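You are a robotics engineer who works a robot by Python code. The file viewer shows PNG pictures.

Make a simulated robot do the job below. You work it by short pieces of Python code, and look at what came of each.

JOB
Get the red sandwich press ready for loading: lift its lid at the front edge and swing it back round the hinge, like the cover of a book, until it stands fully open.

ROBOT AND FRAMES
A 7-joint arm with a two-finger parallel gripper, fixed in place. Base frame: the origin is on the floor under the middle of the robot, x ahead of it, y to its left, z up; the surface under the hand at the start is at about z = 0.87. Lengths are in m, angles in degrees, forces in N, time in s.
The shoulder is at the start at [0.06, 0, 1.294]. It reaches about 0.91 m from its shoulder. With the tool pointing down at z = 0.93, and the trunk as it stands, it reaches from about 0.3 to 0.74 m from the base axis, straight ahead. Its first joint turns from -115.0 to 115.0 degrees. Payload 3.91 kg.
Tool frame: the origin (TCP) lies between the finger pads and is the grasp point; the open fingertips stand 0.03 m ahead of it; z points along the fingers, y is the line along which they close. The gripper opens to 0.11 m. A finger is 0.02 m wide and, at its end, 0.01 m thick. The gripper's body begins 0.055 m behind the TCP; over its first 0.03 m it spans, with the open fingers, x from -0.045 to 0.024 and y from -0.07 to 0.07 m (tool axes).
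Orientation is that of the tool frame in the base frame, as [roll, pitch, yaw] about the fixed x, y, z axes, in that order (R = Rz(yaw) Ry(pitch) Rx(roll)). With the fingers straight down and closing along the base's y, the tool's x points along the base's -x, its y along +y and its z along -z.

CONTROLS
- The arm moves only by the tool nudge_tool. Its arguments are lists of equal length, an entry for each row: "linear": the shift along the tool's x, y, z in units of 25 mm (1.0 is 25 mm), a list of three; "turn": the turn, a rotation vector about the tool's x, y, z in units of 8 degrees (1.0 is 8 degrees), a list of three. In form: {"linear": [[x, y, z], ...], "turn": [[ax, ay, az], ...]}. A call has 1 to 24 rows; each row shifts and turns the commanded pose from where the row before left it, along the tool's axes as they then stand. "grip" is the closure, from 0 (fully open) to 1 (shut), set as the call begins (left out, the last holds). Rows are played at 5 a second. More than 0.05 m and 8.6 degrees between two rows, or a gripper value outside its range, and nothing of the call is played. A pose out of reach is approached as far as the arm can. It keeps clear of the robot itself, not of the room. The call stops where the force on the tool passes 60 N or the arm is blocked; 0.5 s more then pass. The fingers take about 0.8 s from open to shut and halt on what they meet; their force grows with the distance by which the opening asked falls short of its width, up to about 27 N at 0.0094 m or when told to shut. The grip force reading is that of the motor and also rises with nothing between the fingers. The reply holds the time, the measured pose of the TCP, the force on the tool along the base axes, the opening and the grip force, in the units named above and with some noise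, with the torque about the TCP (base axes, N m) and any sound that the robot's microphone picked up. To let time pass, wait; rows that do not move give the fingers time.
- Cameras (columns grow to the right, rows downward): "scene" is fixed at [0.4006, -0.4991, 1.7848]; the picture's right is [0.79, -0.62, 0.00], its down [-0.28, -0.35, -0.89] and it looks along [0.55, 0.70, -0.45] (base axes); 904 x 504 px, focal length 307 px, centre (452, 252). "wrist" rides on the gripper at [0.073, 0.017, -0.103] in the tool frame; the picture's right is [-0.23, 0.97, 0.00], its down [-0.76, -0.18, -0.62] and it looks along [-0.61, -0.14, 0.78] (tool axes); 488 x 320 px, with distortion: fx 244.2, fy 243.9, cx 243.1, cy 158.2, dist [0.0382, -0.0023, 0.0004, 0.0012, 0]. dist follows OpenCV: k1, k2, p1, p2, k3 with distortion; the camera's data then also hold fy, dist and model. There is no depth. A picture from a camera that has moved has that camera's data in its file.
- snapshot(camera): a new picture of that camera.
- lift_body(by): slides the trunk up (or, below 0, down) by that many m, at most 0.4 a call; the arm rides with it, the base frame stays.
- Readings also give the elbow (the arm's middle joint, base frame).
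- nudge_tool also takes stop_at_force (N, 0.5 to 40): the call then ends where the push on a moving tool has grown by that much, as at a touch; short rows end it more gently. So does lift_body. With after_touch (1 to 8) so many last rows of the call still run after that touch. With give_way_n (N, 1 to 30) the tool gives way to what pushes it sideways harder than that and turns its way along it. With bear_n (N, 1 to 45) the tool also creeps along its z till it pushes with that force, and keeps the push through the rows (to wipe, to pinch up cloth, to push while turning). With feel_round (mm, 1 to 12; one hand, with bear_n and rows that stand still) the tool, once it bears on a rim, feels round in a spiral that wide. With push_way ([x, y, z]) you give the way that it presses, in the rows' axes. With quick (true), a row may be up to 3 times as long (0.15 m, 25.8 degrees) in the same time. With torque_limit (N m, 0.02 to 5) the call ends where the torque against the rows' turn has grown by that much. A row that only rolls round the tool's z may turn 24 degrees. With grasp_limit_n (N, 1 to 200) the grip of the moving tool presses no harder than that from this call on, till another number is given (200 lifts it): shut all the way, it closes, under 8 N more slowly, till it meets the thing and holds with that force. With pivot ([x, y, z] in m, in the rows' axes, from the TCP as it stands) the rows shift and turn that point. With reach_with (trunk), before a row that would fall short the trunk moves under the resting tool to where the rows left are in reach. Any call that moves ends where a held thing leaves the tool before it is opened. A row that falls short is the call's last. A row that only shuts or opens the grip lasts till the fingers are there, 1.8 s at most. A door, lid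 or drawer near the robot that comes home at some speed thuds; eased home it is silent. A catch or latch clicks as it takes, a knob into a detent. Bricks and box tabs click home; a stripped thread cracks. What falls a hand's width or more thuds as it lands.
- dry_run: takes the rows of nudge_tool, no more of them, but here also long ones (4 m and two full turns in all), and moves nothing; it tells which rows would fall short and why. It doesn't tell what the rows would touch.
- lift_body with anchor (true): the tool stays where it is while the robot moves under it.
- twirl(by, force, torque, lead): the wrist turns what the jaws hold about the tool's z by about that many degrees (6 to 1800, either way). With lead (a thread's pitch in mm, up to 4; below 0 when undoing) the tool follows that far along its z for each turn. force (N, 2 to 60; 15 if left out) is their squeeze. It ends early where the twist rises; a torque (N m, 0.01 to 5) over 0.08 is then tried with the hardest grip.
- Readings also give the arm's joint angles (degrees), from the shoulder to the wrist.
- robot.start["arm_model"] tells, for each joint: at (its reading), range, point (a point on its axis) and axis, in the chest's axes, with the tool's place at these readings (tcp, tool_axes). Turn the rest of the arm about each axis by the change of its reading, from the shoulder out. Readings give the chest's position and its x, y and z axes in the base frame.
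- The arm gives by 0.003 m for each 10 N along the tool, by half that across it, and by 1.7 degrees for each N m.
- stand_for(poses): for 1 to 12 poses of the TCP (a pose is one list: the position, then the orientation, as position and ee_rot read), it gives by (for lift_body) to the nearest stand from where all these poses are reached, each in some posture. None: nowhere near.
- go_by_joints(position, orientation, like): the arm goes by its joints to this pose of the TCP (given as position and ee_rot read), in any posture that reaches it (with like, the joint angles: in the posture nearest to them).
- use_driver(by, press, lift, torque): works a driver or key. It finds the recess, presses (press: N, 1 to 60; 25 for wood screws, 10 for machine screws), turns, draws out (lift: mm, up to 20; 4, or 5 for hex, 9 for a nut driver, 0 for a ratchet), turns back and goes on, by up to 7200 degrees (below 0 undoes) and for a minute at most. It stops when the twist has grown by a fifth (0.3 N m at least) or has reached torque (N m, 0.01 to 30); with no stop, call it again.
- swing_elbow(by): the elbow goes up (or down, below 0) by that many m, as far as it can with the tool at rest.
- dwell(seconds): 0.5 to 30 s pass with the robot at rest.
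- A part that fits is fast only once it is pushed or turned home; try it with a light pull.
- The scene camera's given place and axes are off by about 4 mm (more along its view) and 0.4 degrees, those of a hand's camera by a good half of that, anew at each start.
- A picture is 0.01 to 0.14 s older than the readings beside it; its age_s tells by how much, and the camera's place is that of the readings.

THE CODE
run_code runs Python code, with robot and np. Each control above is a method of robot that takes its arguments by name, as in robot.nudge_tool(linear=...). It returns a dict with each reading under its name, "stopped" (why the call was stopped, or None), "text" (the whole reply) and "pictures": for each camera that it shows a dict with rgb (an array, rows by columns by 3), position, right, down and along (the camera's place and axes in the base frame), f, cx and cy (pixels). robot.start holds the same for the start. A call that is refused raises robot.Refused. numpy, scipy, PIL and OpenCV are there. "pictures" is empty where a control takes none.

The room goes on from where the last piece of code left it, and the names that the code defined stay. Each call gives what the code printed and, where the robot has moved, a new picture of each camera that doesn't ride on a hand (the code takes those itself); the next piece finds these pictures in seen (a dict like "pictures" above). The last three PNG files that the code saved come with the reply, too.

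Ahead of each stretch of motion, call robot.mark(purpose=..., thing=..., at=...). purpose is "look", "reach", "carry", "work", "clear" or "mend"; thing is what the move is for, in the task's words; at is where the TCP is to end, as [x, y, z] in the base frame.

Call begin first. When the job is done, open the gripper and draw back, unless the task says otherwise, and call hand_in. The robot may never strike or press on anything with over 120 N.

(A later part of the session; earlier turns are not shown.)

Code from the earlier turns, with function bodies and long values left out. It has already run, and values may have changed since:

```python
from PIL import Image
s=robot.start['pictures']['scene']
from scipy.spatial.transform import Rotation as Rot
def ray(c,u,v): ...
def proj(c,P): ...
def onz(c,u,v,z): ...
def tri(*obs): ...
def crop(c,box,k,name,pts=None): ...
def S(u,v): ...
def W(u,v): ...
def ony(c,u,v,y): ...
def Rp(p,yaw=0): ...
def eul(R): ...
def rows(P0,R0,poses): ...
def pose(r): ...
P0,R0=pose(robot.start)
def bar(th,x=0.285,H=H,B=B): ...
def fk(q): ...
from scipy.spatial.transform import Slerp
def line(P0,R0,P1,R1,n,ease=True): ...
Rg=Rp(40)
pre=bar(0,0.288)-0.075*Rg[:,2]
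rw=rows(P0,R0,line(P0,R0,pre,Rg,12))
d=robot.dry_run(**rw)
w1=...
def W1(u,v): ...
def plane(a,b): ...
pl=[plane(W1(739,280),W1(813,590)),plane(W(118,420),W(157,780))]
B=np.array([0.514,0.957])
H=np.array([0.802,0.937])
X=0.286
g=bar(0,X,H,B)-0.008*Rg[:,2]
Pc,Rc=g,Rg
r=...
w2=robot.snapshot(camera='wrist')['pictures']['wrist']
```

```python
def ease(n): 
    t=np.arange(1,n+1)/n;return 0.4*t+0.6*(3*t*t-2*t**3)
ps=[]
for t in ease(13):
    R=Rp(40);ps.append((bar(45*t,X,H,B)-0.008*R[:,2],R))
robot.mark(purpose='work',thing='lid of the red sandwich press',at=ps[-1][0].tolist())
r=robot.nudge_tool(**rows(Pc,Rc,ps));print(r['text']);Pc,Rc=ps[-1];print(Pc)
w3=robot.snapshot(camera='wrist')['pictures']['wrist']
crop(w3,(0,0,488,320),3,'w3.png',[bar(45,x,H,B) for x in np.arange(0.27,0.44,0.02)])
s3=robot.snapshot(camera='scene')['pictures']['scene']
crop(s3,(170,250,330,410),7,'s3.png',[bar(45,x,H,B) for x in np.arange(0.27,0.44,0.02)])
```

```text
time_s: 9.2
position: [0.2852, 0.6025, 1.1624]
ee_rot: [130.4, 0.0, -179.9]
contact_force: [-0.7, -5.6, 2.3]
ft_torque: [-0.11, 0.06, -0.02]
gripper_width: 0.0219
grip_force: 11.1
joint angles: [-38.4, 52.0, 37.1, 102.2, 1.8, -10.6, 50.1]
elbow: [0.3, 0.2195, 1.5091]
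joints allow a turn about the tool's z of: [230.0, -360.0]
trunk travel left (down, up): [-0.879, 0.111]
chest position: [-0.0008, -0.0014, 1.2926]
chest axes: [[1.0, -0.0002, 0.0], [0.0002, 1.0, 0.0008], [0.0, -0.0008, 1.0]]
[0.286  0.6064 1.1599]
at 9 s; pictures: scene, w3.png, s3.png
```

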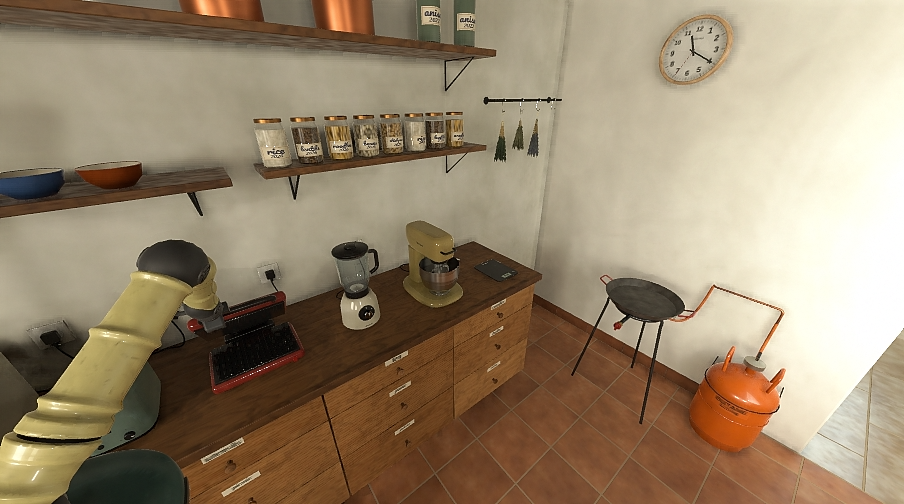

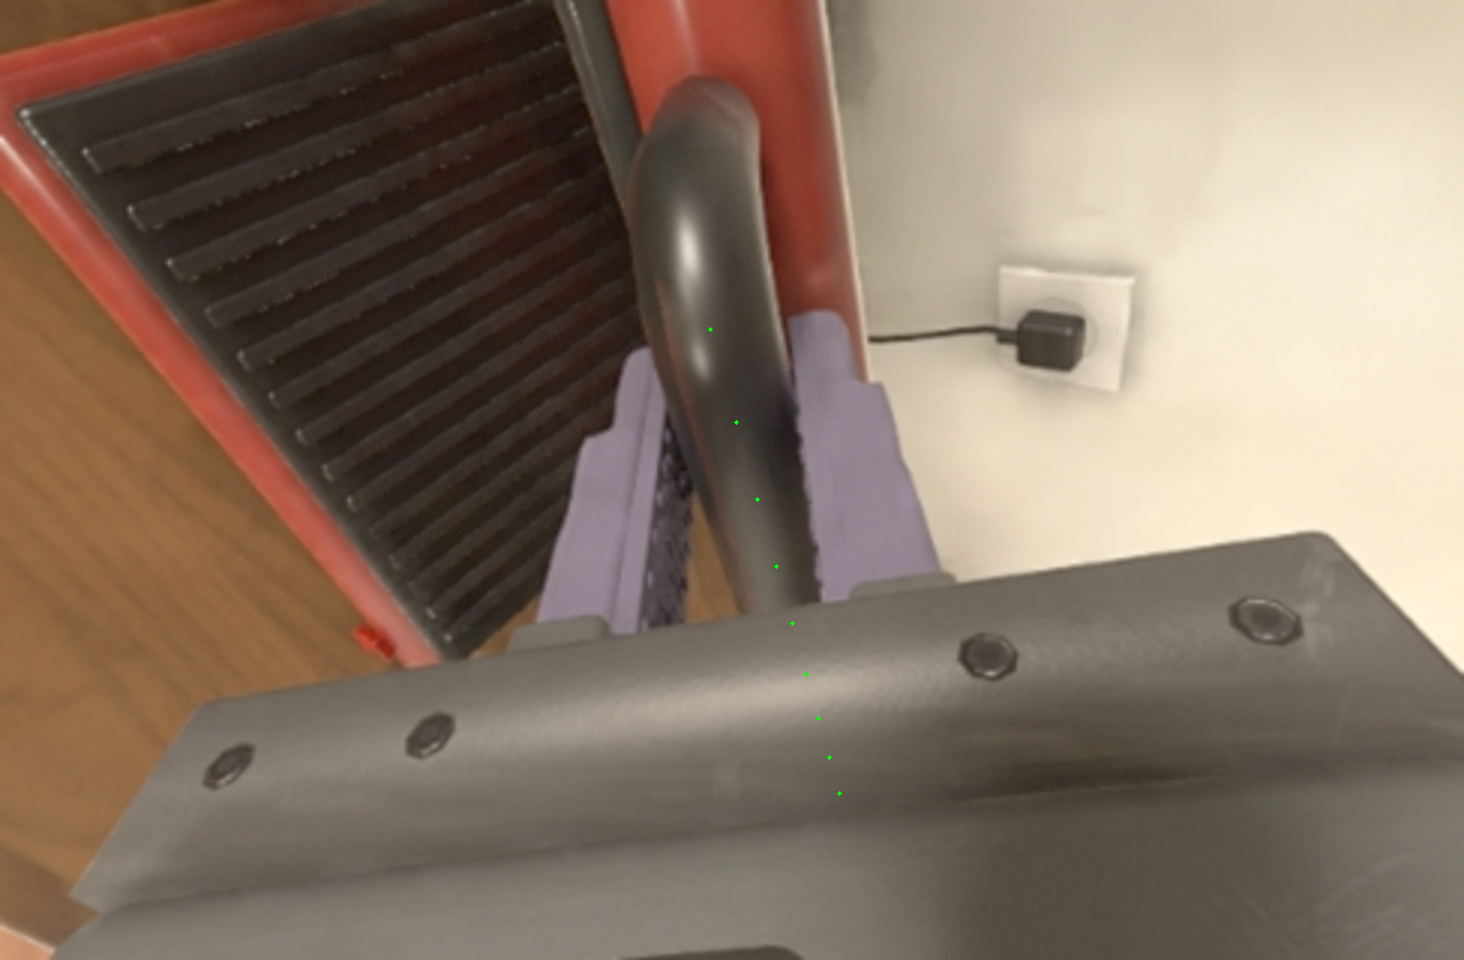

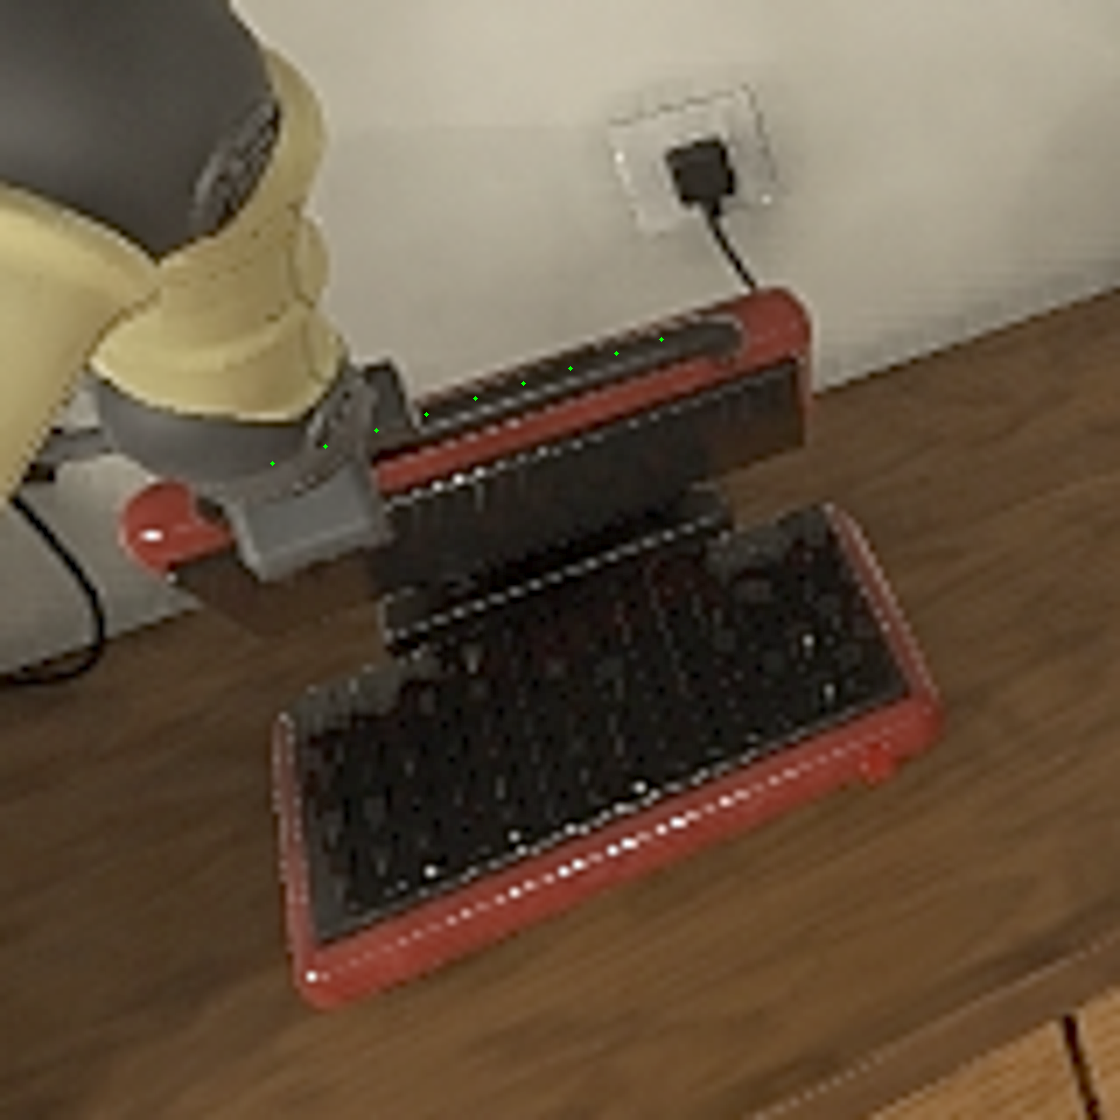

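```python
def Wn(c,u,v): return (c,u/3-.5,v/3-.5)
def S3(u,v,c=None): return (c or s3,170+u/7-.5,250+v/7-.5)
lamp,e=tri(Wn(w3,372,640),W(248,753));print('lamp',lamp,e)
plug,e=tri(Wn(w3,1052,341),Wn(w1,1412,256));print('plug',plug,e)
lg=(np.array([0.3287,0.6804,0.9916])+np.array([0.3754,0.6793,0.9914]))/2
res=[]
for P,o in [(lamp,S(1053,643)),(lg,S(600,407)),([0.2485,0.5662,0.959],S(328,795)),(plug,S3(702,175))]:
    d=np.array(o[1:])-proj(s,np.array(P))[0];print(d);res.append(d)
off=np.mean(res,0)
def fix(c):
    c=dict(c);c['cx']+=off[0];c['cy']+=off[1];return c
s3f=fix(s3)
print('block back L',tri(S3(385,602,s3f),W(1130,195)),'R',tri(S3(718,483,s3f),W(1012,622)))
for z in (0.94,0.95,0.96): print(z,onz(*S3(388,635,s3f),z),onz(*S3(728,515,s3f),z))
print('plate FL',tri(Wn(w3,22,112),S3(318,925,s3f)))
print('plate back',onz(*S3(305,690,s3f),0.917),onz(*S3(825,505,s3f),0.917))
crop(w2,(190,0,330,215),5,'a.png');crop(w3,(190,0,330,215),5,'b.png')
Image.fromarray(np.hstack([np.array(Image.open('a.png')),np.array(Image.open('b.png'))])).save('ab.png')
import os;os.remove('a.png');os.remove('b.png')
im=np.mean([robot.snapshot(camera='scene')['pictures']['scene']['rgb'].astype(float) for _ in range(4)],0)
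c=dict(s3);c['rgb']=(255*(im/255)**0.7).astype(np.uint8);crop(c,(180,280,310,400),10,'s3b.png')
```

```text
lamp [0.4553 0.5596 0.9073] [np.float64(0.0008771986944839351), np.float64(0.0008771986944841011)]
plug [0.4922 0.9747 1.0727] [np.float64(0.0007885065637532149), np.float64(0.0007885065637533397)]
[2.8205 3.1968]
[0.062  2.2851]
[0.172  2.5587]
[0.2055 2.8539]
block back L (array([0.2753, 0.8208, 0.9491]), [np.float64(0.0105530698610783), np.float64(0.010553069861078339)]) R (array([0.4428, 0.8423, 0.9313]), [np.float64(0.003909812531013451), np.float64(0.003909812531013728)])
0.94 [0.2663 0.7874 0.94  ] [0.4386 0.785  0.94  ]
0.95 [0.2679 0.7722 0.95  ] [0.4381 0.7698 0.95  ]
0.96 [0.2695 0.757  0.96  ] [0.4377 0.7546 0.96  ]
plate FL (array([0.2192, 0.578 , 0.933 ]), [np.float64(0.00035803222000986253), np.float64(0.00035803222000988416)])
plate back [0.2218 0.7983 0.917 ] [0.4895 0.7932 0.917 ]
at 9 s; pictures: ab.png, s3b.png
```

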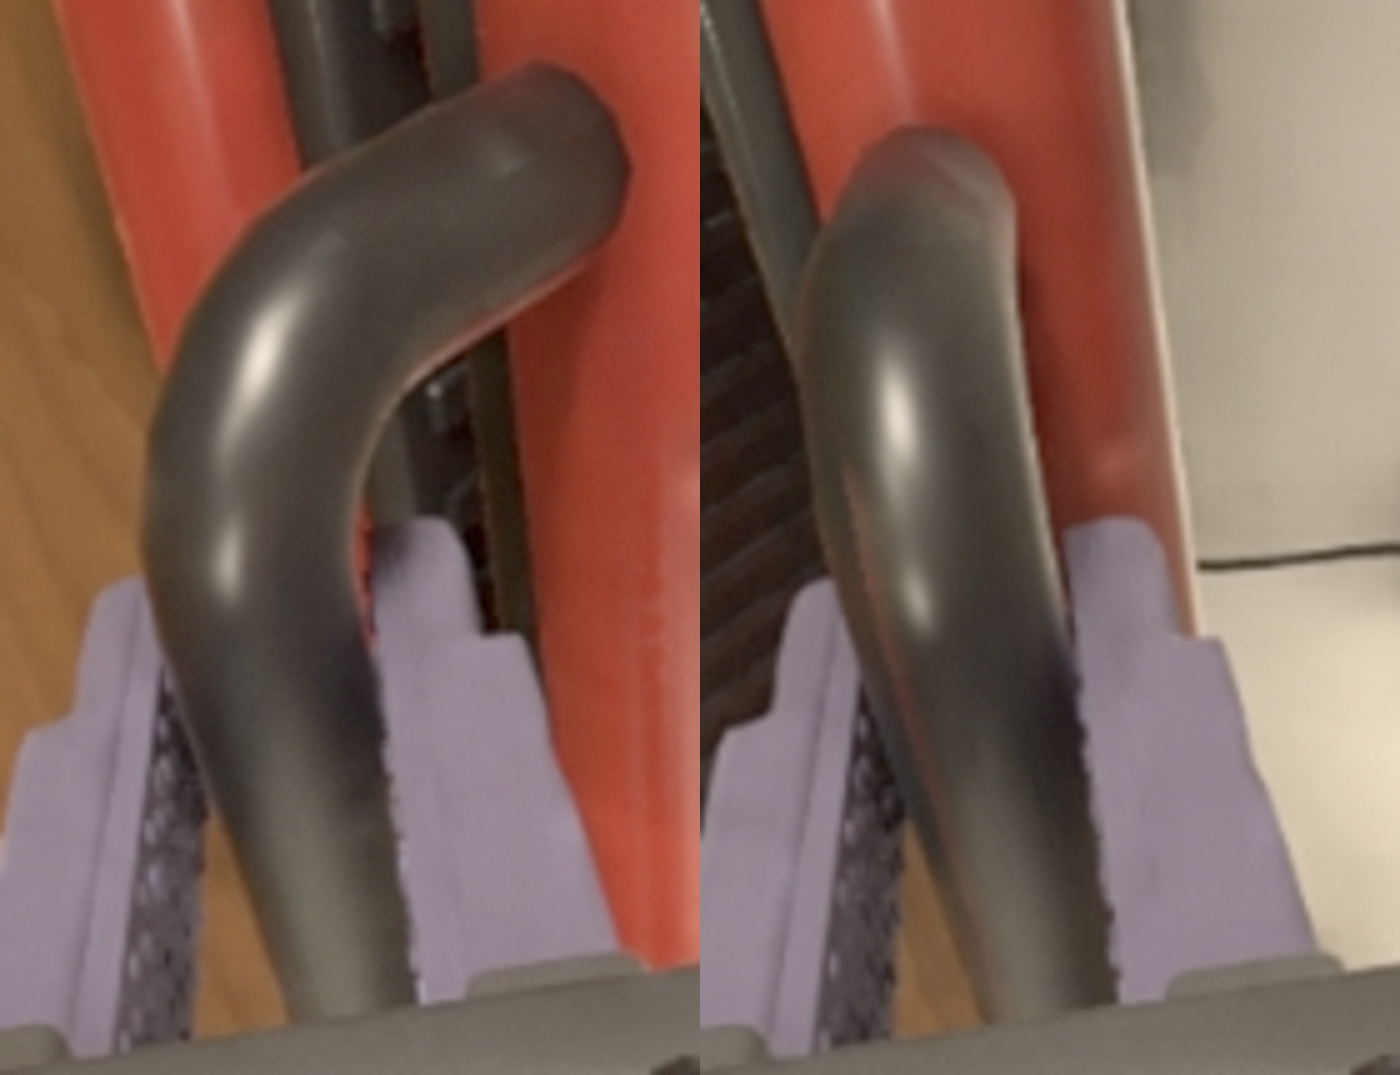

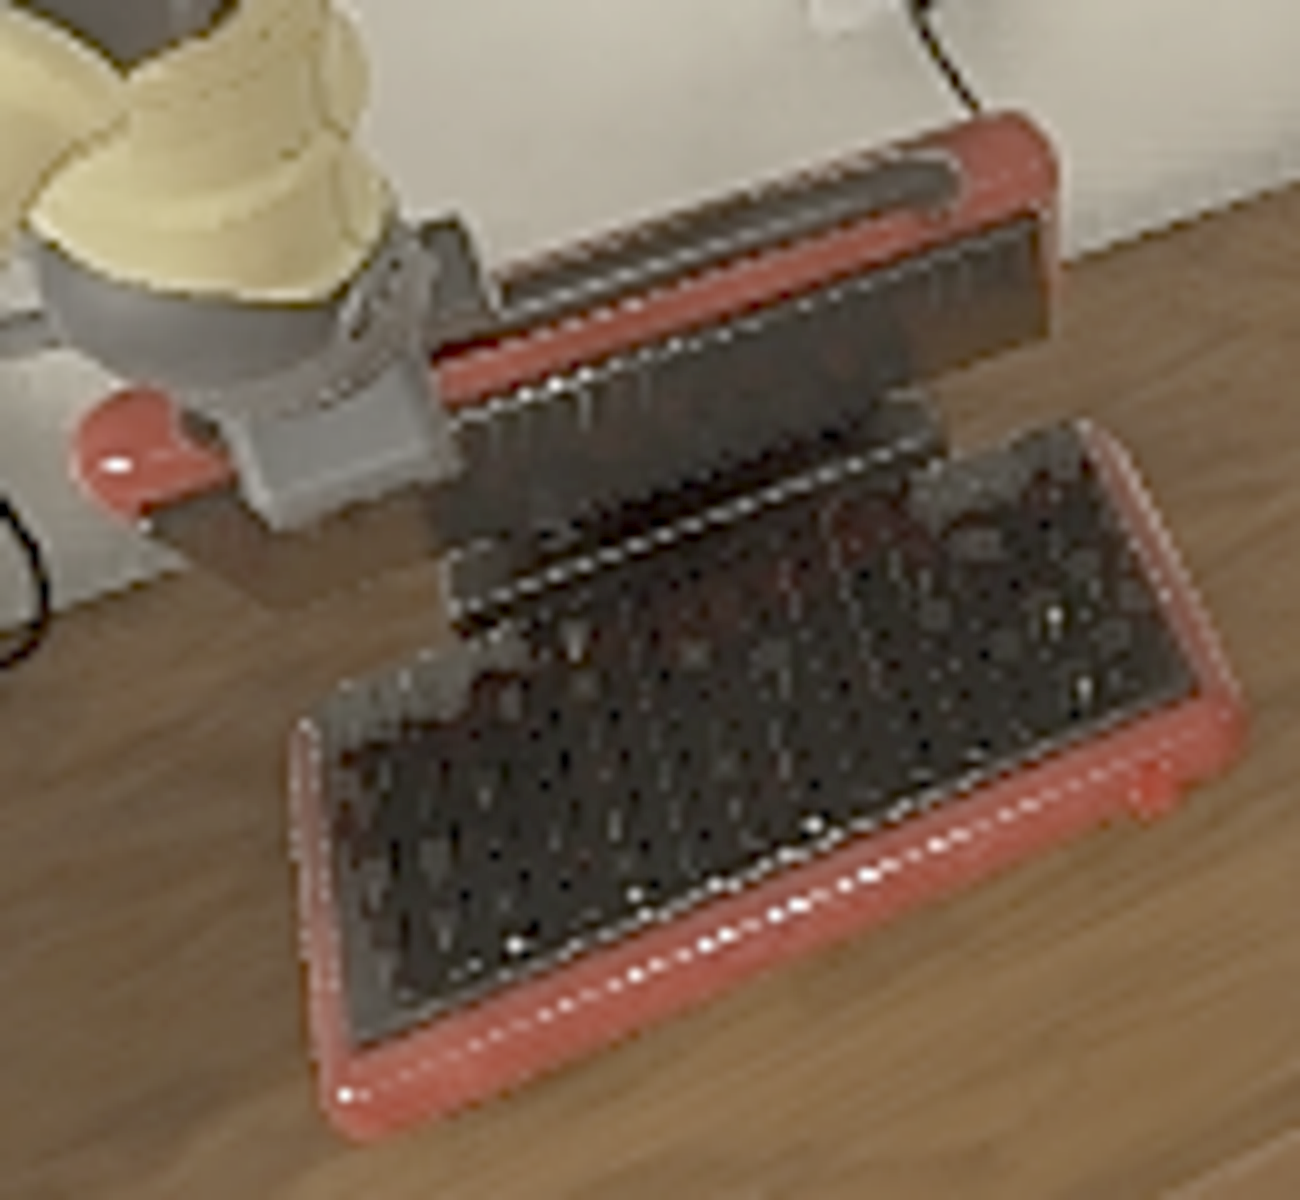

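```python
from scipy.optimize import least_squares
def A5(c,pts,dx=0): return [ray(c,190+(u-dx)/5-.5,v/5-.5) for u,v in pts]
def A3(c,pts): return [ray(c,u/3-.5,v/3-.5) for u,v in pts]
sil2=A5(w2,[(290,1015),(250,905),(210,790),(160,645),(143,520),(150,430),(185,320),(250,225),(330,165),(430,105),(500,72),(360,615),(350,550),(370,440),(410,385),(500,318),(580,262)])
ring2=A5(w2,[(540,60),(590,90),(630,165),(615,225)])
sil1=A3(w1,[(697,280),(787,590),(781,280),(840,590),(674,180),(690,100),(735,35),(767,180),(790,120),(840,88)])
ring1=A3(w1,[(886,30),(876,2)])
sil0=[ray(*W(u,v)) for u,v in [(88,420),(147,430),(130,770),(183,770),(240,278),(240,340),(250,857),(250,805)][:6]]
sil3=A5(w3,[(980,1015),(940,915),(900,790),(840,610),(815,500),(802,380),(805,290),(830,215),(1065,630),(1045,520),(1028,400),(1017,290)],700)
ring3=A5(w3,[(920,127),(975,145),(1005,180)],700)
def tube(xl,rb,L,by,bz,th):
    a=np.linspace(0,np.pi/2,60)
    xs=np.r_[np.full(80,xl),xl+rb-rb*np.cos(a),np.linspace(xl+rb,0.45,500)]
    ds=np.r_[np.linspace(L+0.01,rb,80),rb-rb*np.sin(a),np.zeros(500)]
    t=np.radians(th)
    return np.stack([xs,by+ds*np.cos(t),bz-ds*np.sin(t)],1)
def resid(sh,ps,sil,ring):
    xl,rb,L,rad=sh;T=tube(xl,rb,L,*ps);out=[]
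    for o,d in sil: out.append(np.linalg.norm(np.cross(T-o,d),axis=1).min()-rad)
    t=np.radians(ps[2]);n=np.array([0,np.cos(t),-np.sin(t)]);C=np.array([xl,ps[0],ps[1]])+L*n
    for o,d in ring: out.append(np.linalg.norm(o+d*((C-o)@n)/(d@n)-C)-rad)
    return out
def f(p): return 1000*np.r_[resid(p[:4],[p[4],p[5],0],sil2+sil1+sil0,ring2+ring1),resid(p[:4],p[6:9],sil3,ring3)]
o=least_squares(f,[0.249,0.025,0.052,0.01,0.514,0.957,0.605,1.16,45],x_scale=[.001]*8+[1],loss='soft_l1')
print(o.x,np.round(o.fun,1));sh=o.x[:4];B0=o.x[4:6]
def hinge(B0,B1,th):
    t=np.radians(th);M=np.array([[np.cos(t),np.sin(t)],[-np.sin(t),np.cos(t)]])
    return np.linalg.solve(np.eye(2)-M,B1-M@B0)
B1=o.x[6:8]
for th in (o.x[8],43,44,45,46): print(th,hinge(B0,B1,th))
P,R=pose(r);print('bar in tool',R.T@(np.r_[P[0],B1]-P))
```

```text
[ 0.2504  0.0232  0.0595  0.0105  0.5132  0.9578  0.605   1.1635 39.1847] [-0.4  0.   0.2  0.4 -0.3 -0.3 -0.4 -0.3  0.1  0.4 -0.2  0.   0.2  0.7
  1.4  1.4  1.7  0.3 -1.2 -1.2 -2.2  1.   0.5  0.7 -0.8 -0.6 -1.  -0.9
 -0.5 -0.5  0.4 -0.3 -2.   0.3  0.3  1.9  1.9 -1.3 -1.4 -0.4  0.3 -0.
  0.   0.  -0.   0.3  0.6 -0.2  0.   0.3  0.4  0.  -0.1  0.2]
39.184714936934796 [0.8481 0.9318]
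43 [0.8202 0.9442]
44 [0.8137 0.9471]
45 [0.8074 0.9499]
46 [0.8014 0.9526]
bar in tool [-0.      0.0024  0.0012]
at 9 s; pictures: none, as the robot has not moved
```

```python
def f(p): return 1000*np.r_[resid(p[:4],[p[4],p[5],0],sil2,ring2),resid(p[:4],p[6:9],sil3,ring3),3*(p[3]-rad0)]
for rad0 in (0.0105,0.011):
    o=least_squares(f,[0.249,0.025,0.052,0.0105,0.514,0.957,0.605,1.16,45],x_scale=[.001]*8+[1],loss='soft_l1',diff_step=1e-4)
    print(o.x,np.round(o.fun,1))
    for th in (o.x[8],44,45): print(th,hinge(o.x[4:6],o.x[6:8],th))
H=np.array([0.810,0.947]);B=np.array([0.5135,0.9575])
th0=np.degrees(np.arctan2(1.1625-H[1],H[0]-0.6045)-np.arctan2(B[1]-H[1],H[0]-B[0]));print(th0,bar(th0,X,H,B),Rc.T@(bar(th0,X,H,B)-Pc))
o0=Rc.T@(bar(th0,X,H,B)-Pc)
ps=[]
for t in ease(12):
    R=Rp(40-10*t);ps.append((bar(th0+(82-th0)*t,X,H,B)-R@(o0*(1-t)+t*np.array([0,0,0.008])),R))
print(ps[-1][0],robot.dry_run(**rows(Pc,Rc,ps))['text'])
```

```text
[ 0.2497  0.0224  0.0586  0.0105  0.5105  0.9612  0.6042  1.1646 39.4426] [-0.6 -0.2  0.   0.2 -0.3 -0.2 -0.1  0.1  0.4  0.8  0.2 -0.6 -0.5 -0.3
  0.2  0.2  0.5  0.2 -0.6  0.4  0.4 -0.4  0.3 -0.  -0.  -0.1 -0.2  0.1
  0.3 -0.4 -0.2  0.1  0.3 -0.2 -0.2  0.2 -0.1]
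39.442596957262346 [0.8411 0.9323]
44 [0.8091 0.947 ]
45 [0.8029 0.9498]
[ 0.2515  0.0234  0.0614  0.011   0.514   0.9573  0.6075  1.1608 39.4286] [-0.6 -0.2  0.   0.2 -0.3 -0.2 -0.1  0.1  0.5  0.8  0.2 -0.6 -0.6 -0.3
  0.2  0.2  0.5  0.2 -0.6  0.4  0.4 -0.4  0.3 -0.  -0.  -0.1 -0.2  0.1
  0.3 -0.4 -0.2  0.1  0.3 -0.2 -0.2  0.2 -0.1]
39.42858909249996 [0.8447 0.9286]
44 [0.8126 0.9434]
45 [0.8064 0.9462]
44.332512342162104 [0.286  0.6053 1.1617] [ 0.      0.0006 -0.002 ]
[0.286  0.7722 1.2461] every row is in reach
at 9 s; pictures: scene
```

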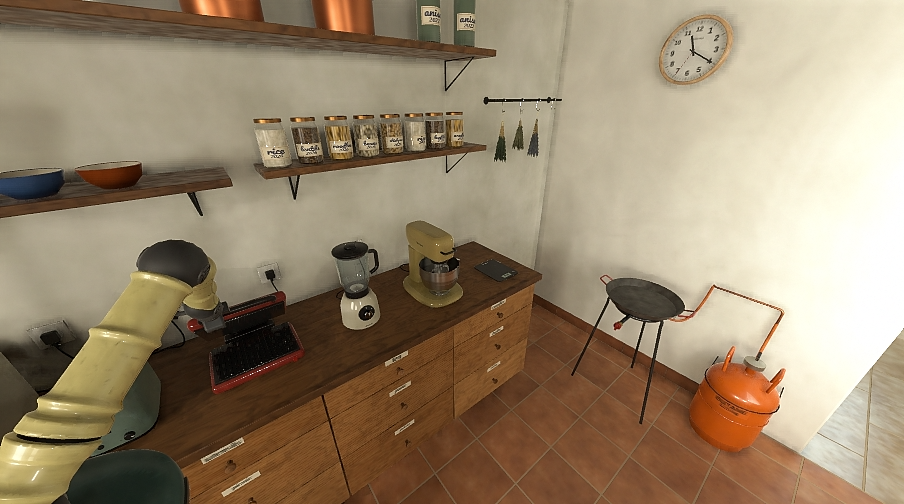

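```python
def f(p): return 1000*np.r_[resid(p[:4],[p[4],p[5],p[9]],sil2+sil1+sil0,ring2+ring1),resid(p[:4],p[6:9],sil3,ring3),(p[4]+p[2]-0.567)]
o=least_squares(f,[0.249,0.025,0.052,0.0105,0.514,0.957,0.605,1.16,41,-4],x_scale=[.001]*8+[1,1],loss='soft_l1',diff_step=1e-4)
print(o.x,np.round(o.fun,1));print(hinge(o.x[4:6],o.x[6:8],o.x[8]-o.x[9]))
def Sb(u,v): return (s3f,180+u/10-.5,280+v/10-.5)
def onx(c,u,v,x):
    o,d=ray(c,u,v);return o+d*(x-o[0])/d[0]
def seg(a,b,w):
    o,d1=ray(*a);_,d2=ray(*b);t=np.linalg.lstsq(np.stack([-d1,d2],1),[w,0,0],rcond=None)[0];return o+t[0]*d1,o+t[1]*d2
for wd in (0.262,0.266):
    print('low front',seg(Sb(352,1035),Sb(1195,678),wd),'\nlow back',seg(Sb(318,690),Sb(1072,420),wd))
    print('up front',seg(Sb(143,522),Sb(1040,212),wd),'\nup back',seg(Sb(280,605),Sb(1045,338),wd))
```

```text
[ 0.2491  0.0253  0.053   0.0103  0.5136  0.9569  0.6042  1.1644 38.589
 -6.2708] [-0.5 -0.1  0.1  0.3 -0.3 -0.2 -0.1 -0.3 -0.5  0.3  0.2  0.5  0.6  0.7
  1.4  0.9  0.4  0.2 -1.3 -0.7 -1.7  1.   0.8  0.5 -0.5 -0.3 -0.9 -0.5
 -0.7 -0.   0.3 -0.3 -1.9  0.3  0.   1.3  0.7 -1.6 -1.7 -0.4  0.3 -0.
  0.1  0.2  0.1  0.2  0.3 -0.1  0.   0.3  0.3  0.1 -0.   0.1 -0.4]
[0.8102 0.951 ]
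low front (array([0.2227, 0.5473, 0.9525]), array([0.4847, 0.5483, 0.9539])) 
low back (array([0.2227, 0.7544, 0.9473]), array([0.4846, 0.7533, 0.9456]))
up front (array([0.2224, 0.6052, 1.1301]), array([0.4844, 0.6074, 1.1338])) 
up back (array([0.2224, 0.7596, 0.9856]), array([0.4844, 0.7594, 0.9852]))
low front (array([0.22  , 0.5632, 0.9398]), array([0.486 , 0.5643, 0.9412])) 
low back (array([0.2199, 0.7735, 0.9345]), array([0.4859, 0.7724, 0.9328]))
up front (array([0.2197, 0.622 , 1.1201]), array([0.4856, 0.6243, 1.1239])) 
up back (array([0.2196, 0.7788, 0.9734]), array([0.4856, 0.7786, 0.973 ]))
at 9 s; pictures: none, as the robot has not moved
```

```python
sh=o.x[:4].copy();a0=o.x[9];B0=o.x[4:6].copy();B1=o.x[6:8].copy()
H=np.array([0.809,0.949]);B=np.array([0.5135,0.9572])
th0=np.degrees(np.arctan2(1.1632-H[1],H[0]-0.6040)-np.arctan2(B[1]-H[1],H[0]-B[0]))
o0=Rc.T@(bar(th0,X,H,B)-Pc)
ps=[]
for t in ease(13):
    R=Rp(40-12*t*t);ps.append((bar(th0+(85-th0)*t,X,H,B)-R@(o0*(1-t)+t*np.array([0,0.001,0.010])),R))
robot.mark(purpose='work',thing='lid of the red sandwich press',at=ps[-1][0].tolist())
r=robot.nudge_tool(**rows(Pc,Rc,ps));print(r['text']);Pc,Rc=ps[-1];print(Pc)
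w4=robot.snapshot(camera='wrist')['pictures']['wrist']
crop(w4,(0,0,488,320),3,'w4.png',[bar(85,x,H,B) for x in np.arange(0.27,0.44,0.02)])
s4=fix(robot.snapshot(camera='scene')['pictures']['scene'])
crop(s4,(150,220,330,410),6,'s4.png',[bar(85,x,H,B) for x in np.arange(0.27,0.44,0.02)])
```

```text
time_s: 12.4
position: [0.286, 0.7822, 1.2481]
ee_rot: [118.0, -0.3, -180.0]
contact_force: [0.6, 0.6, -6.5]
ft_torque: [-0.06, 0.13, 0.02]
gripper_width: 0.0219
grip_force: 10.6
joint angles: [-54.8, 62.5, 33.9, 60.7, 6.0, 4.4, 50.0]
elbow: [0.251, 0.3067, 1.4485]
joints allow a turn about the tool's z of: [180.0, -290.0]
trunk travel left (down, up): [-0.879, 0.111]
chest position: [0.0006, 0.0011, 1.2936]
chest axes: [[1.0, -0.0002, -0.0003], [0.0002, 1.0, -0.0009], [0.0003, 0.0009, 1.0]]
[0.286  0.7821 1.2479]
at 12 s; pictures: scene, w4.png, s4.png
```

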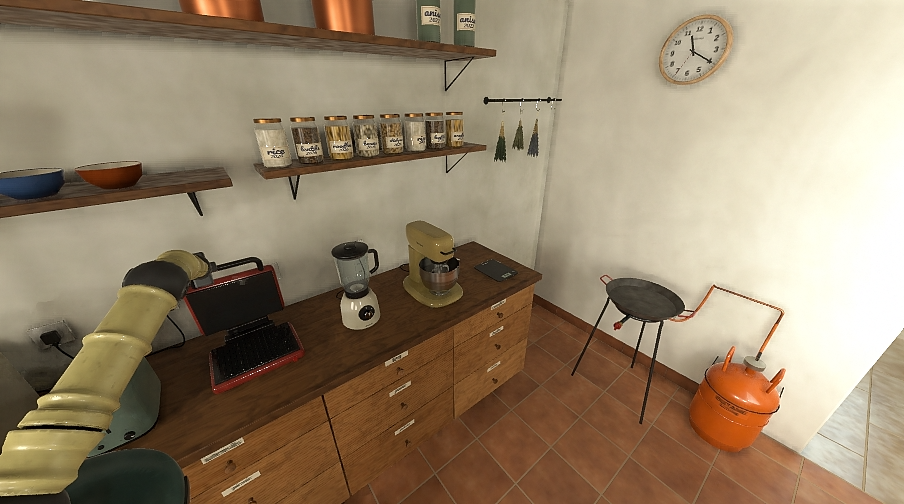

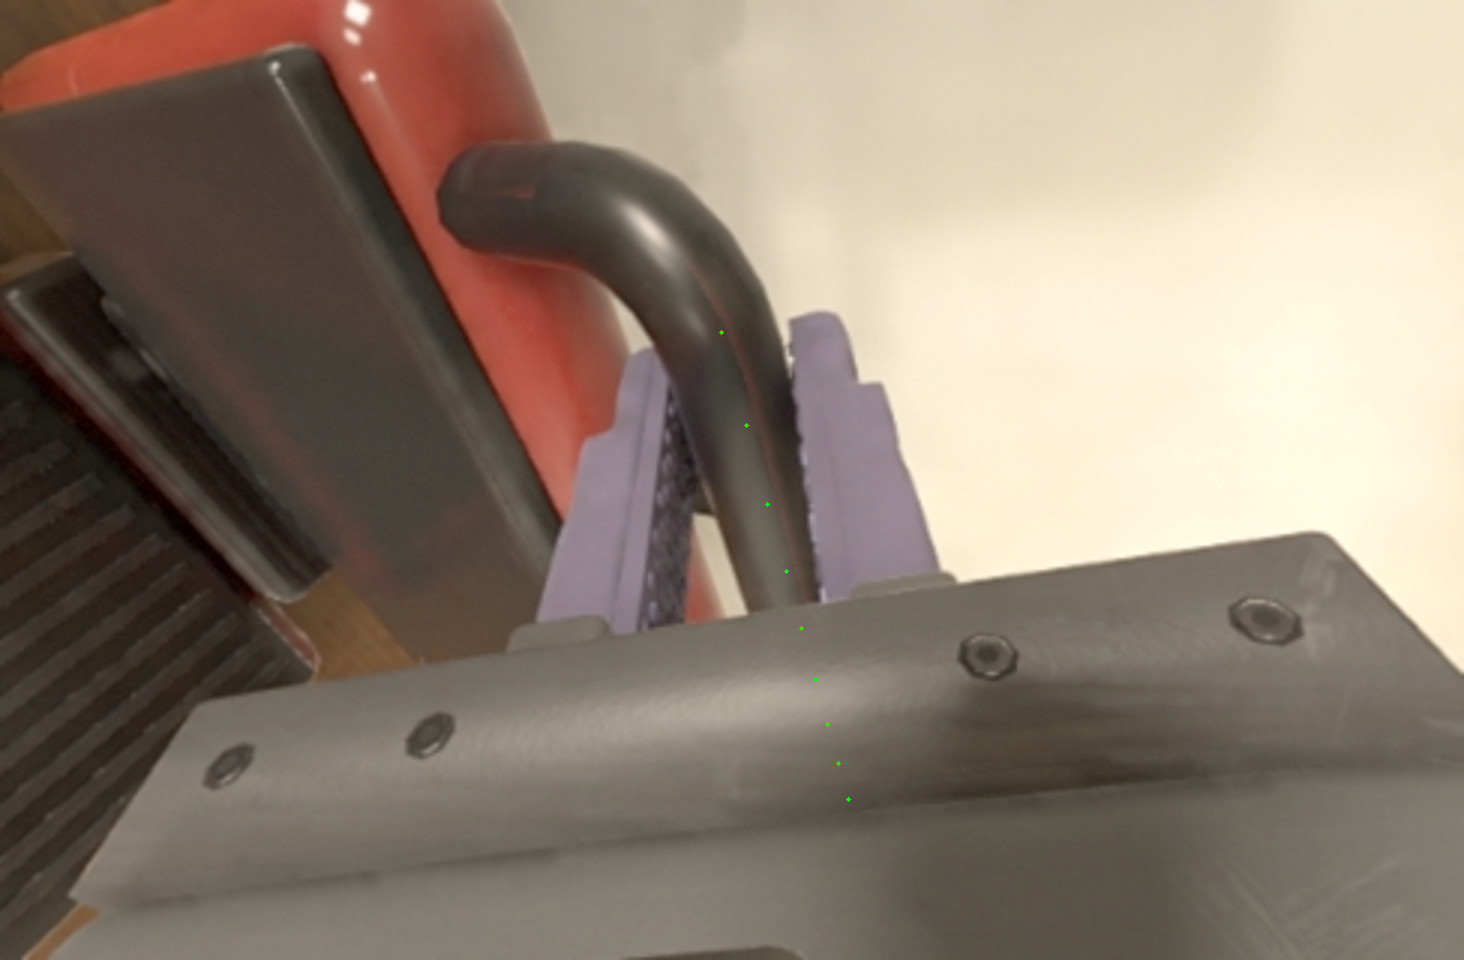

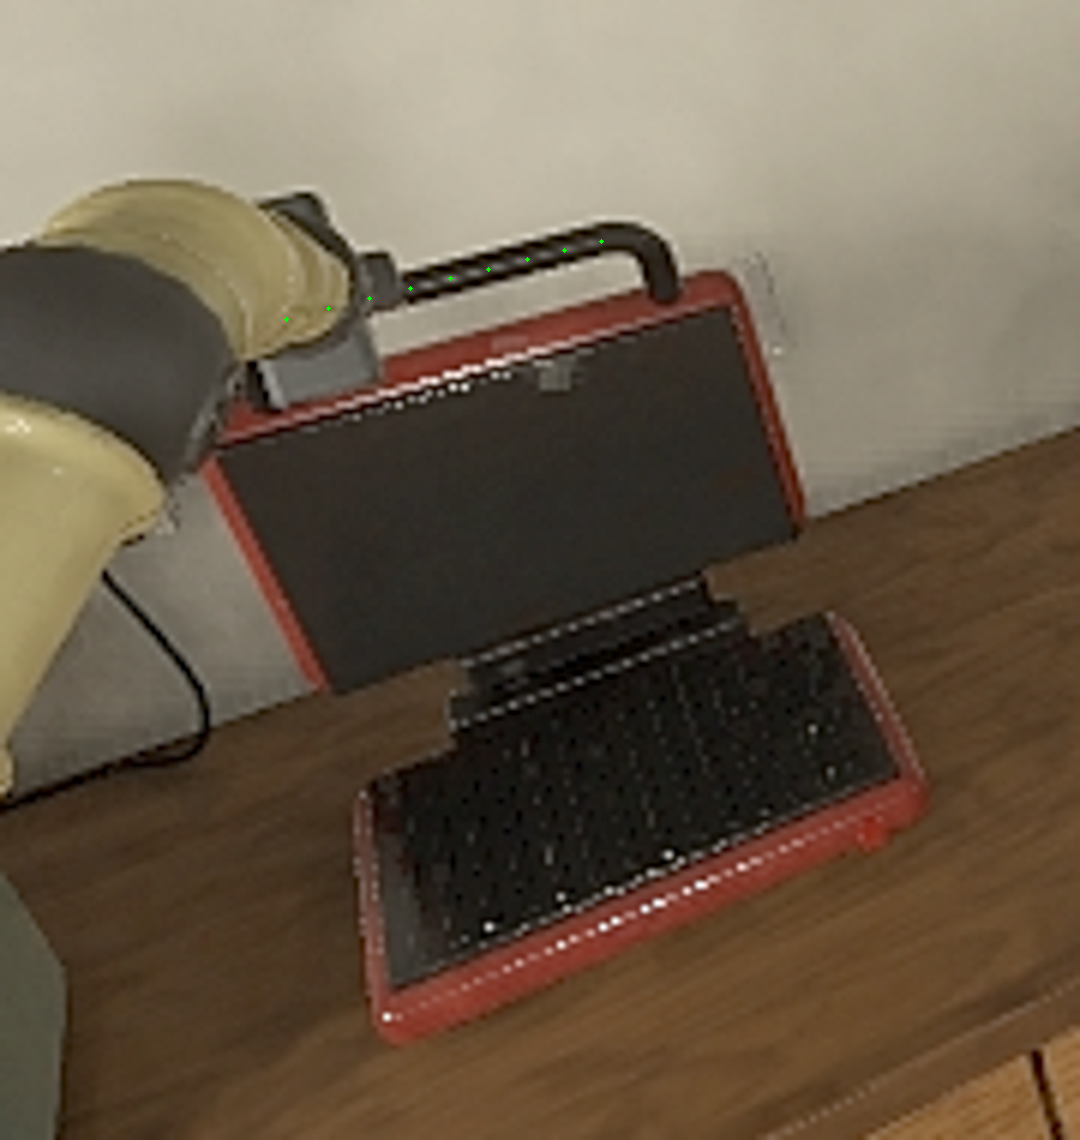

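```python
def fitlid(c,sil,ring,x0):
    o=least_squares(lambda p:1000*np.array(resid(sh,p,A3(c,sil),A3(c,ring))),x0,x_scale=[.001,.001,1],loss='soft_l1',diff_step=1e-4)
    print(o.x[:2],'lid angle',o.x[2]-a0,np.round(o.fun,1),'hinge',hinge(B0,o.x[:2],o.x[2]-a0));return o.x
x4=fitlid(w4,[(748,610),(715,510),(670,385),(640,320),(610,287),(570,265),(510,257),(500,142),(570,141),(630,153),(690,188),(740,248),(772,315),(790,380)],[(438,195),(442,222),(465,245),(452,165)],[0.79,1.243,79])
P,R=pose(r);print('bar in tool',R.T@(np.r_[P[0],x4[:2]]-P))
Q=np.array([B0,B1,x4[:2]]);c=np.linalg.solve(np.c_[2*Q,np.ones(3)],(Q**2).sum(1));print(c[:2],np.linalg.norm(B0-c[:2]))
for p1 in (5,10,15):
    ths=np.arange(86,107,1.);ps=[]
    for th in ths:
        R=Rp(np.interp(th,[85,101],[28,p1]));ps.append((bar(th,X,H,B)-R@np.array([0,0.001,0.010])-[0,0,0.001],R))
    print(p1,robot.dry_run(**rows(Pc,Rc,ps))['text'])
print([(i+1,int(t),p[0].round(3).tolist()) for i,(t,p) in enumerate(zip(ths,ps))][-9:])
```

```text
[0.793 1.242] lid angle 86.5942389301151 [-0.1 -0.2  0.4  0.2  0.2 -0.1 -0.4  0.4 -0.  -0.1  0.3 -0.  -0.1  0.4
  0.3  0.7 -0.3 -0.8] hinge [0.8046 0.9512]
bar in tool [-0.     -0.0003  0.0125]
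[0.8004 0.9553] 0.28678392765615446
5 would fall short: row 19, 20, 21 (row 19: the arm is stretched; short by 0.005 m and 0.0 degrees; no clear posture reaches the last pose from here; with reach_with the robot looks for a place from which the rows are in reach)
10 would fall short: row 18, 19, 20, 21 (row 18: the arm is stretched; short by 0.004 m and 0.0 degrees; no clear posture reaches the last pose from here; with reach_with the robot looks for a place from which the rows are in reach)
15 would fall short: row 18, 19, 20, 21 (row 18: the arm is stretched; short by 0.005 m and 0.0 degrees; no clear posture reaches the last pose from here; with reach_with the robot looks for a place from which the rows are in reach)
[(13, 98, [0.286, 0.848, 1.242]), (14, 99, [0.286, 0.853, 1.24]), (15, 100, [0.286, 0.858, 1.239]), (16, 101, [0.286, 0.864, 1.238]), (17, 102, [0.286, 0.869, 1.237]), (18, 103, [0.286, 0.874, 1.236]), (19, 104, [0.286, 0.879, 1.234]), (20, 105, [0.286, 0.883, 1.233]), (21, 106, [0.286, 0.888, 1.231])]
at 12 s; pictures: scene
```

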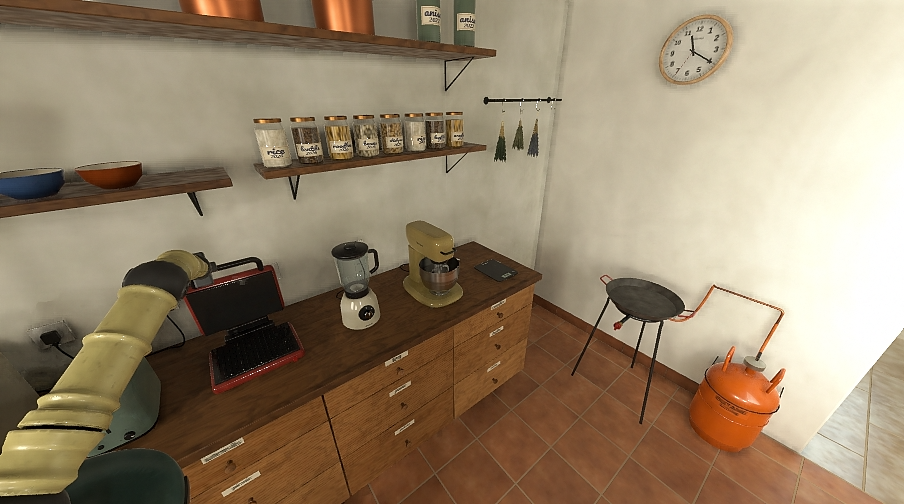

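```python
H=np.array([0.8035,0.952]);B=B0.copy()
th0=np.degrees(np.arctan2(x4[1]-H[1],H[0]-x4[0])-np.arctan2(B[1]-H[1],H[0]-B[0]))
o0=Rc.T@(bar(th0,X,H,B)-Pc);print(th0,o0)
ps=[];n=17
for t in np.arange(1,n+1)/n:
    R=Rp(28-16*t);ps.append((bar(th0+(103.8-th0)*t,X,H,B)-R@o0-[0,0,0.001*min(1,3*t)],R))
print(ps[-1][0]);d=robot.dry_run(**rows(Pc,Rc,ps));print(d['text'])
if 'would fall short' not in d['text']:
    robot.mark(purpose='work',thing='lid of the red sandwich press',at=ps[-1][0].tolist())
    r=robot.nudge_tool(**rows(Pc,Rc,ps),stop_at_force=6);print(r['text'])
    Pc,Rc=ps[-1] if r['stopped'] is None else pose(r)
    w5=robot.snapshot(camera='wrist')['pictures']['wrist']
    crop(w5,(0,0,488,320),3,'w5.png')
    s5=fix(robot.snapshot(camera='scene')['pictures']['scene'])
    crop(s5,(150,220,330,410),6,'s5.png')
```

```text
86.96265545284042 [ 0.     -0.0003  0.0126]
[0.286  0.8652 1.2343]
every row is in reach
time_s: 14.3
position: [0.2853, 0.8075, 1.2471]
ee_rot: [112.8, -0.3, 179.8]
contact_force: [-0.6, 0.7, -2.6]
ft_torque: [-0.03, 0.06, 0.11]
gripper_width: 0.0219
grip_force: 11.4
joint angles: [-55.0, 68.1, 39.5, 53.9, 4.1, 2.3, 46.5]
elbow: [0.254, 0.319, 1.4137]
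joints allow a turn about the tool's z of: [190.0, -290.0]
trunk travel left (down, up): [-0.879, 0.111]
chest position: [0.0002, 0.0008, 1.2936]
chest axes: [[1.0, -0.0002, 0.0], [0.0002, 1.0, -0.0007], [0.0, 0.0007, 1.0]]
stopped in row 7: the force on the tool changed by as much as was asked; the commanded pose now lies on the row's line, as far along as the tool got
at 14 s; pictures: scene, w5.png, s5.png
```

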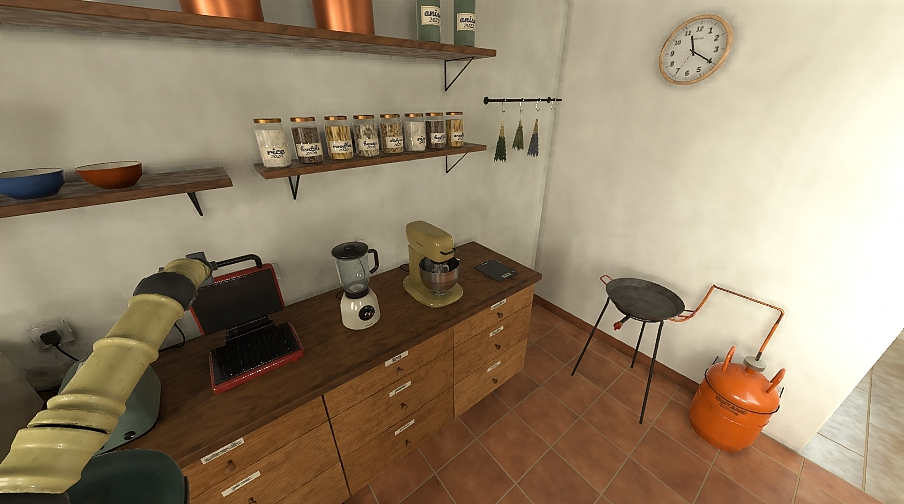

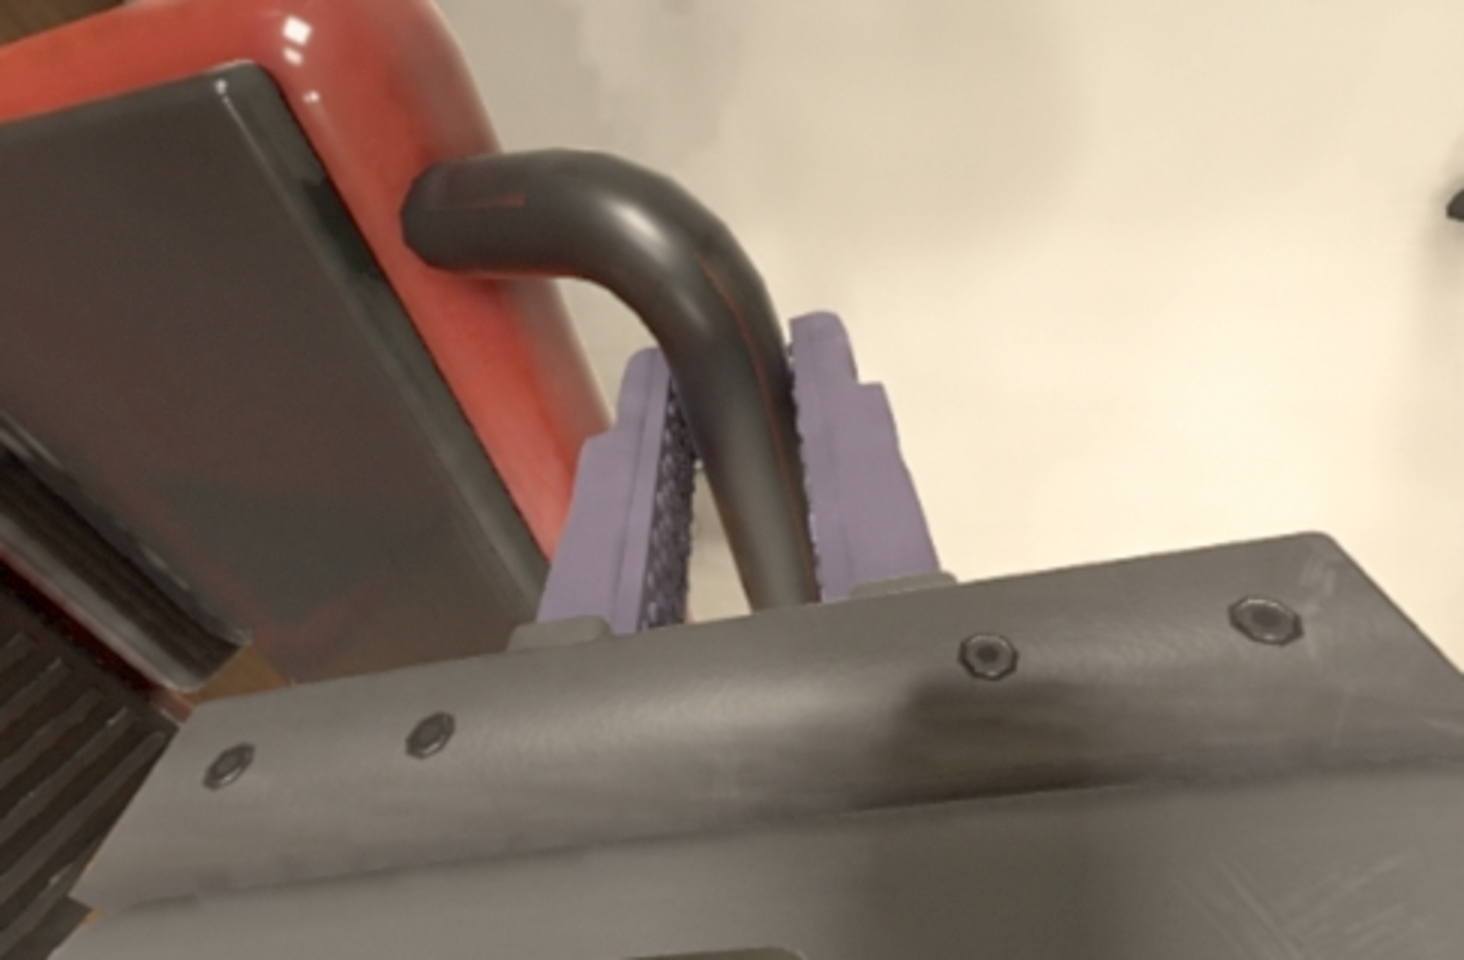

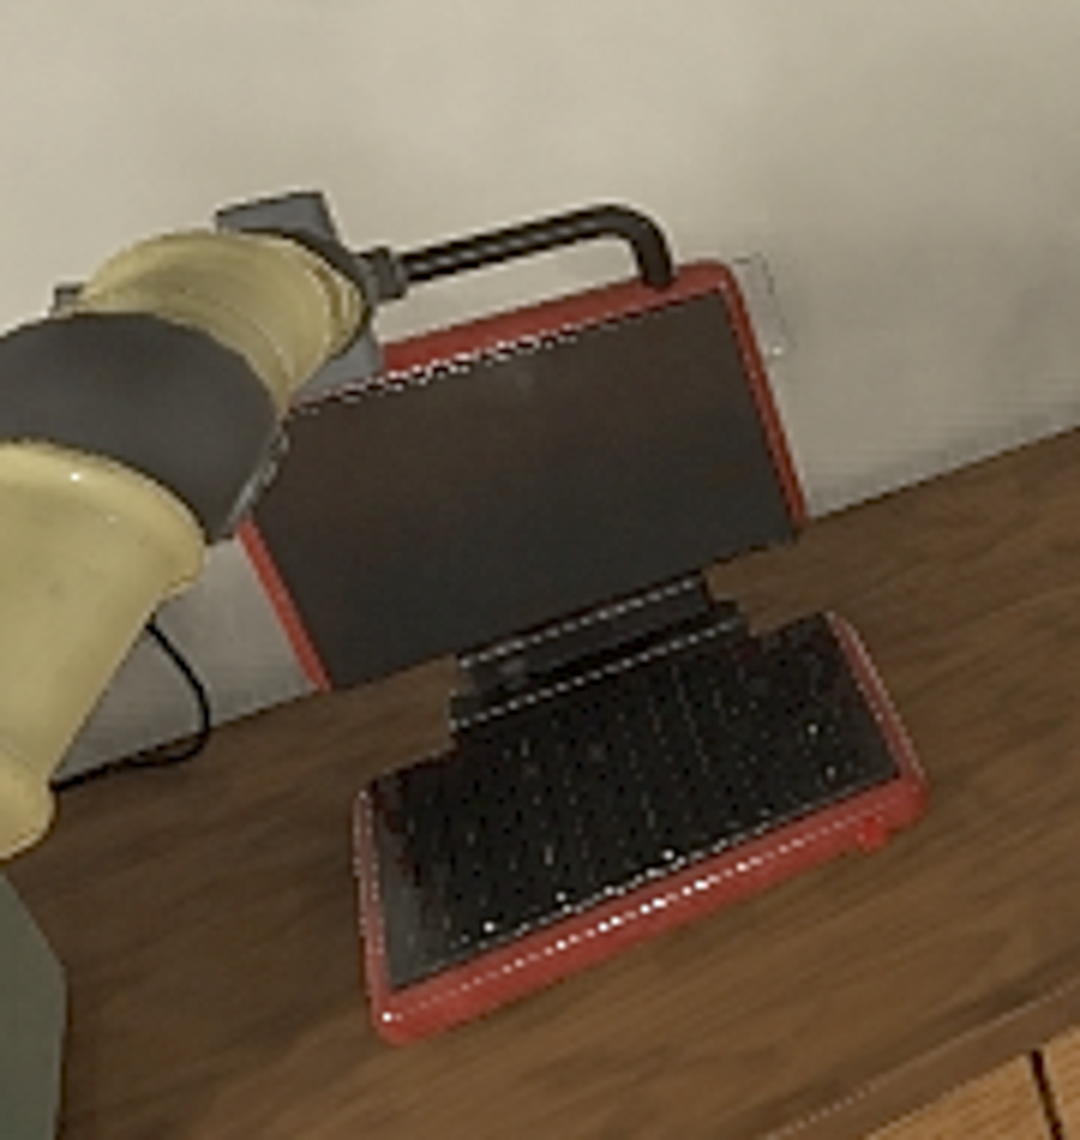

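```python
x5=fitlid(w5,[(749,610),(718,510),(672,385),(650,332),(620,298),(585,279),(500,271),(480,155),(550,148),(610,154),(675,183),(725,225),(762,280),(790,375)],[(402,215),(408,245),(432,266),(416,180)],[0.82,1.242,85])
P,R=pose(r);print('bar in tool',R.T@(np.r_[P[0],x5[:2]]-P))
print([ (p[0].round(4).tolist(),eul(p[1])[0].round(1)) for p in ps[3:7]])
```

```text
[0.8227 1.2414] lid angle 93.1679274158475 [ 0.3 -0.2  0.5  0.3  0.   0.1 -1.   0.4  0.1 -0.   0.1  0.4  0.4  0.5
  0.3  0.9 -0.4 -0.8] hinge [0.8027 0.953 ]
bar in tool [0.     0.0007 0.0162]
[([0.286, 0.8018, 1.2465], np.float64(114.2)), ([0.286, 0.8067, 1.2459], np.float64(113.3)), ([0.286, 0.8116, 1.2453], np.float64(112.4)), ([0.286, 0.8165, 1.2447], np.float64(111.4))]
at 14 s; pictures: none, as the robot has not moved
```

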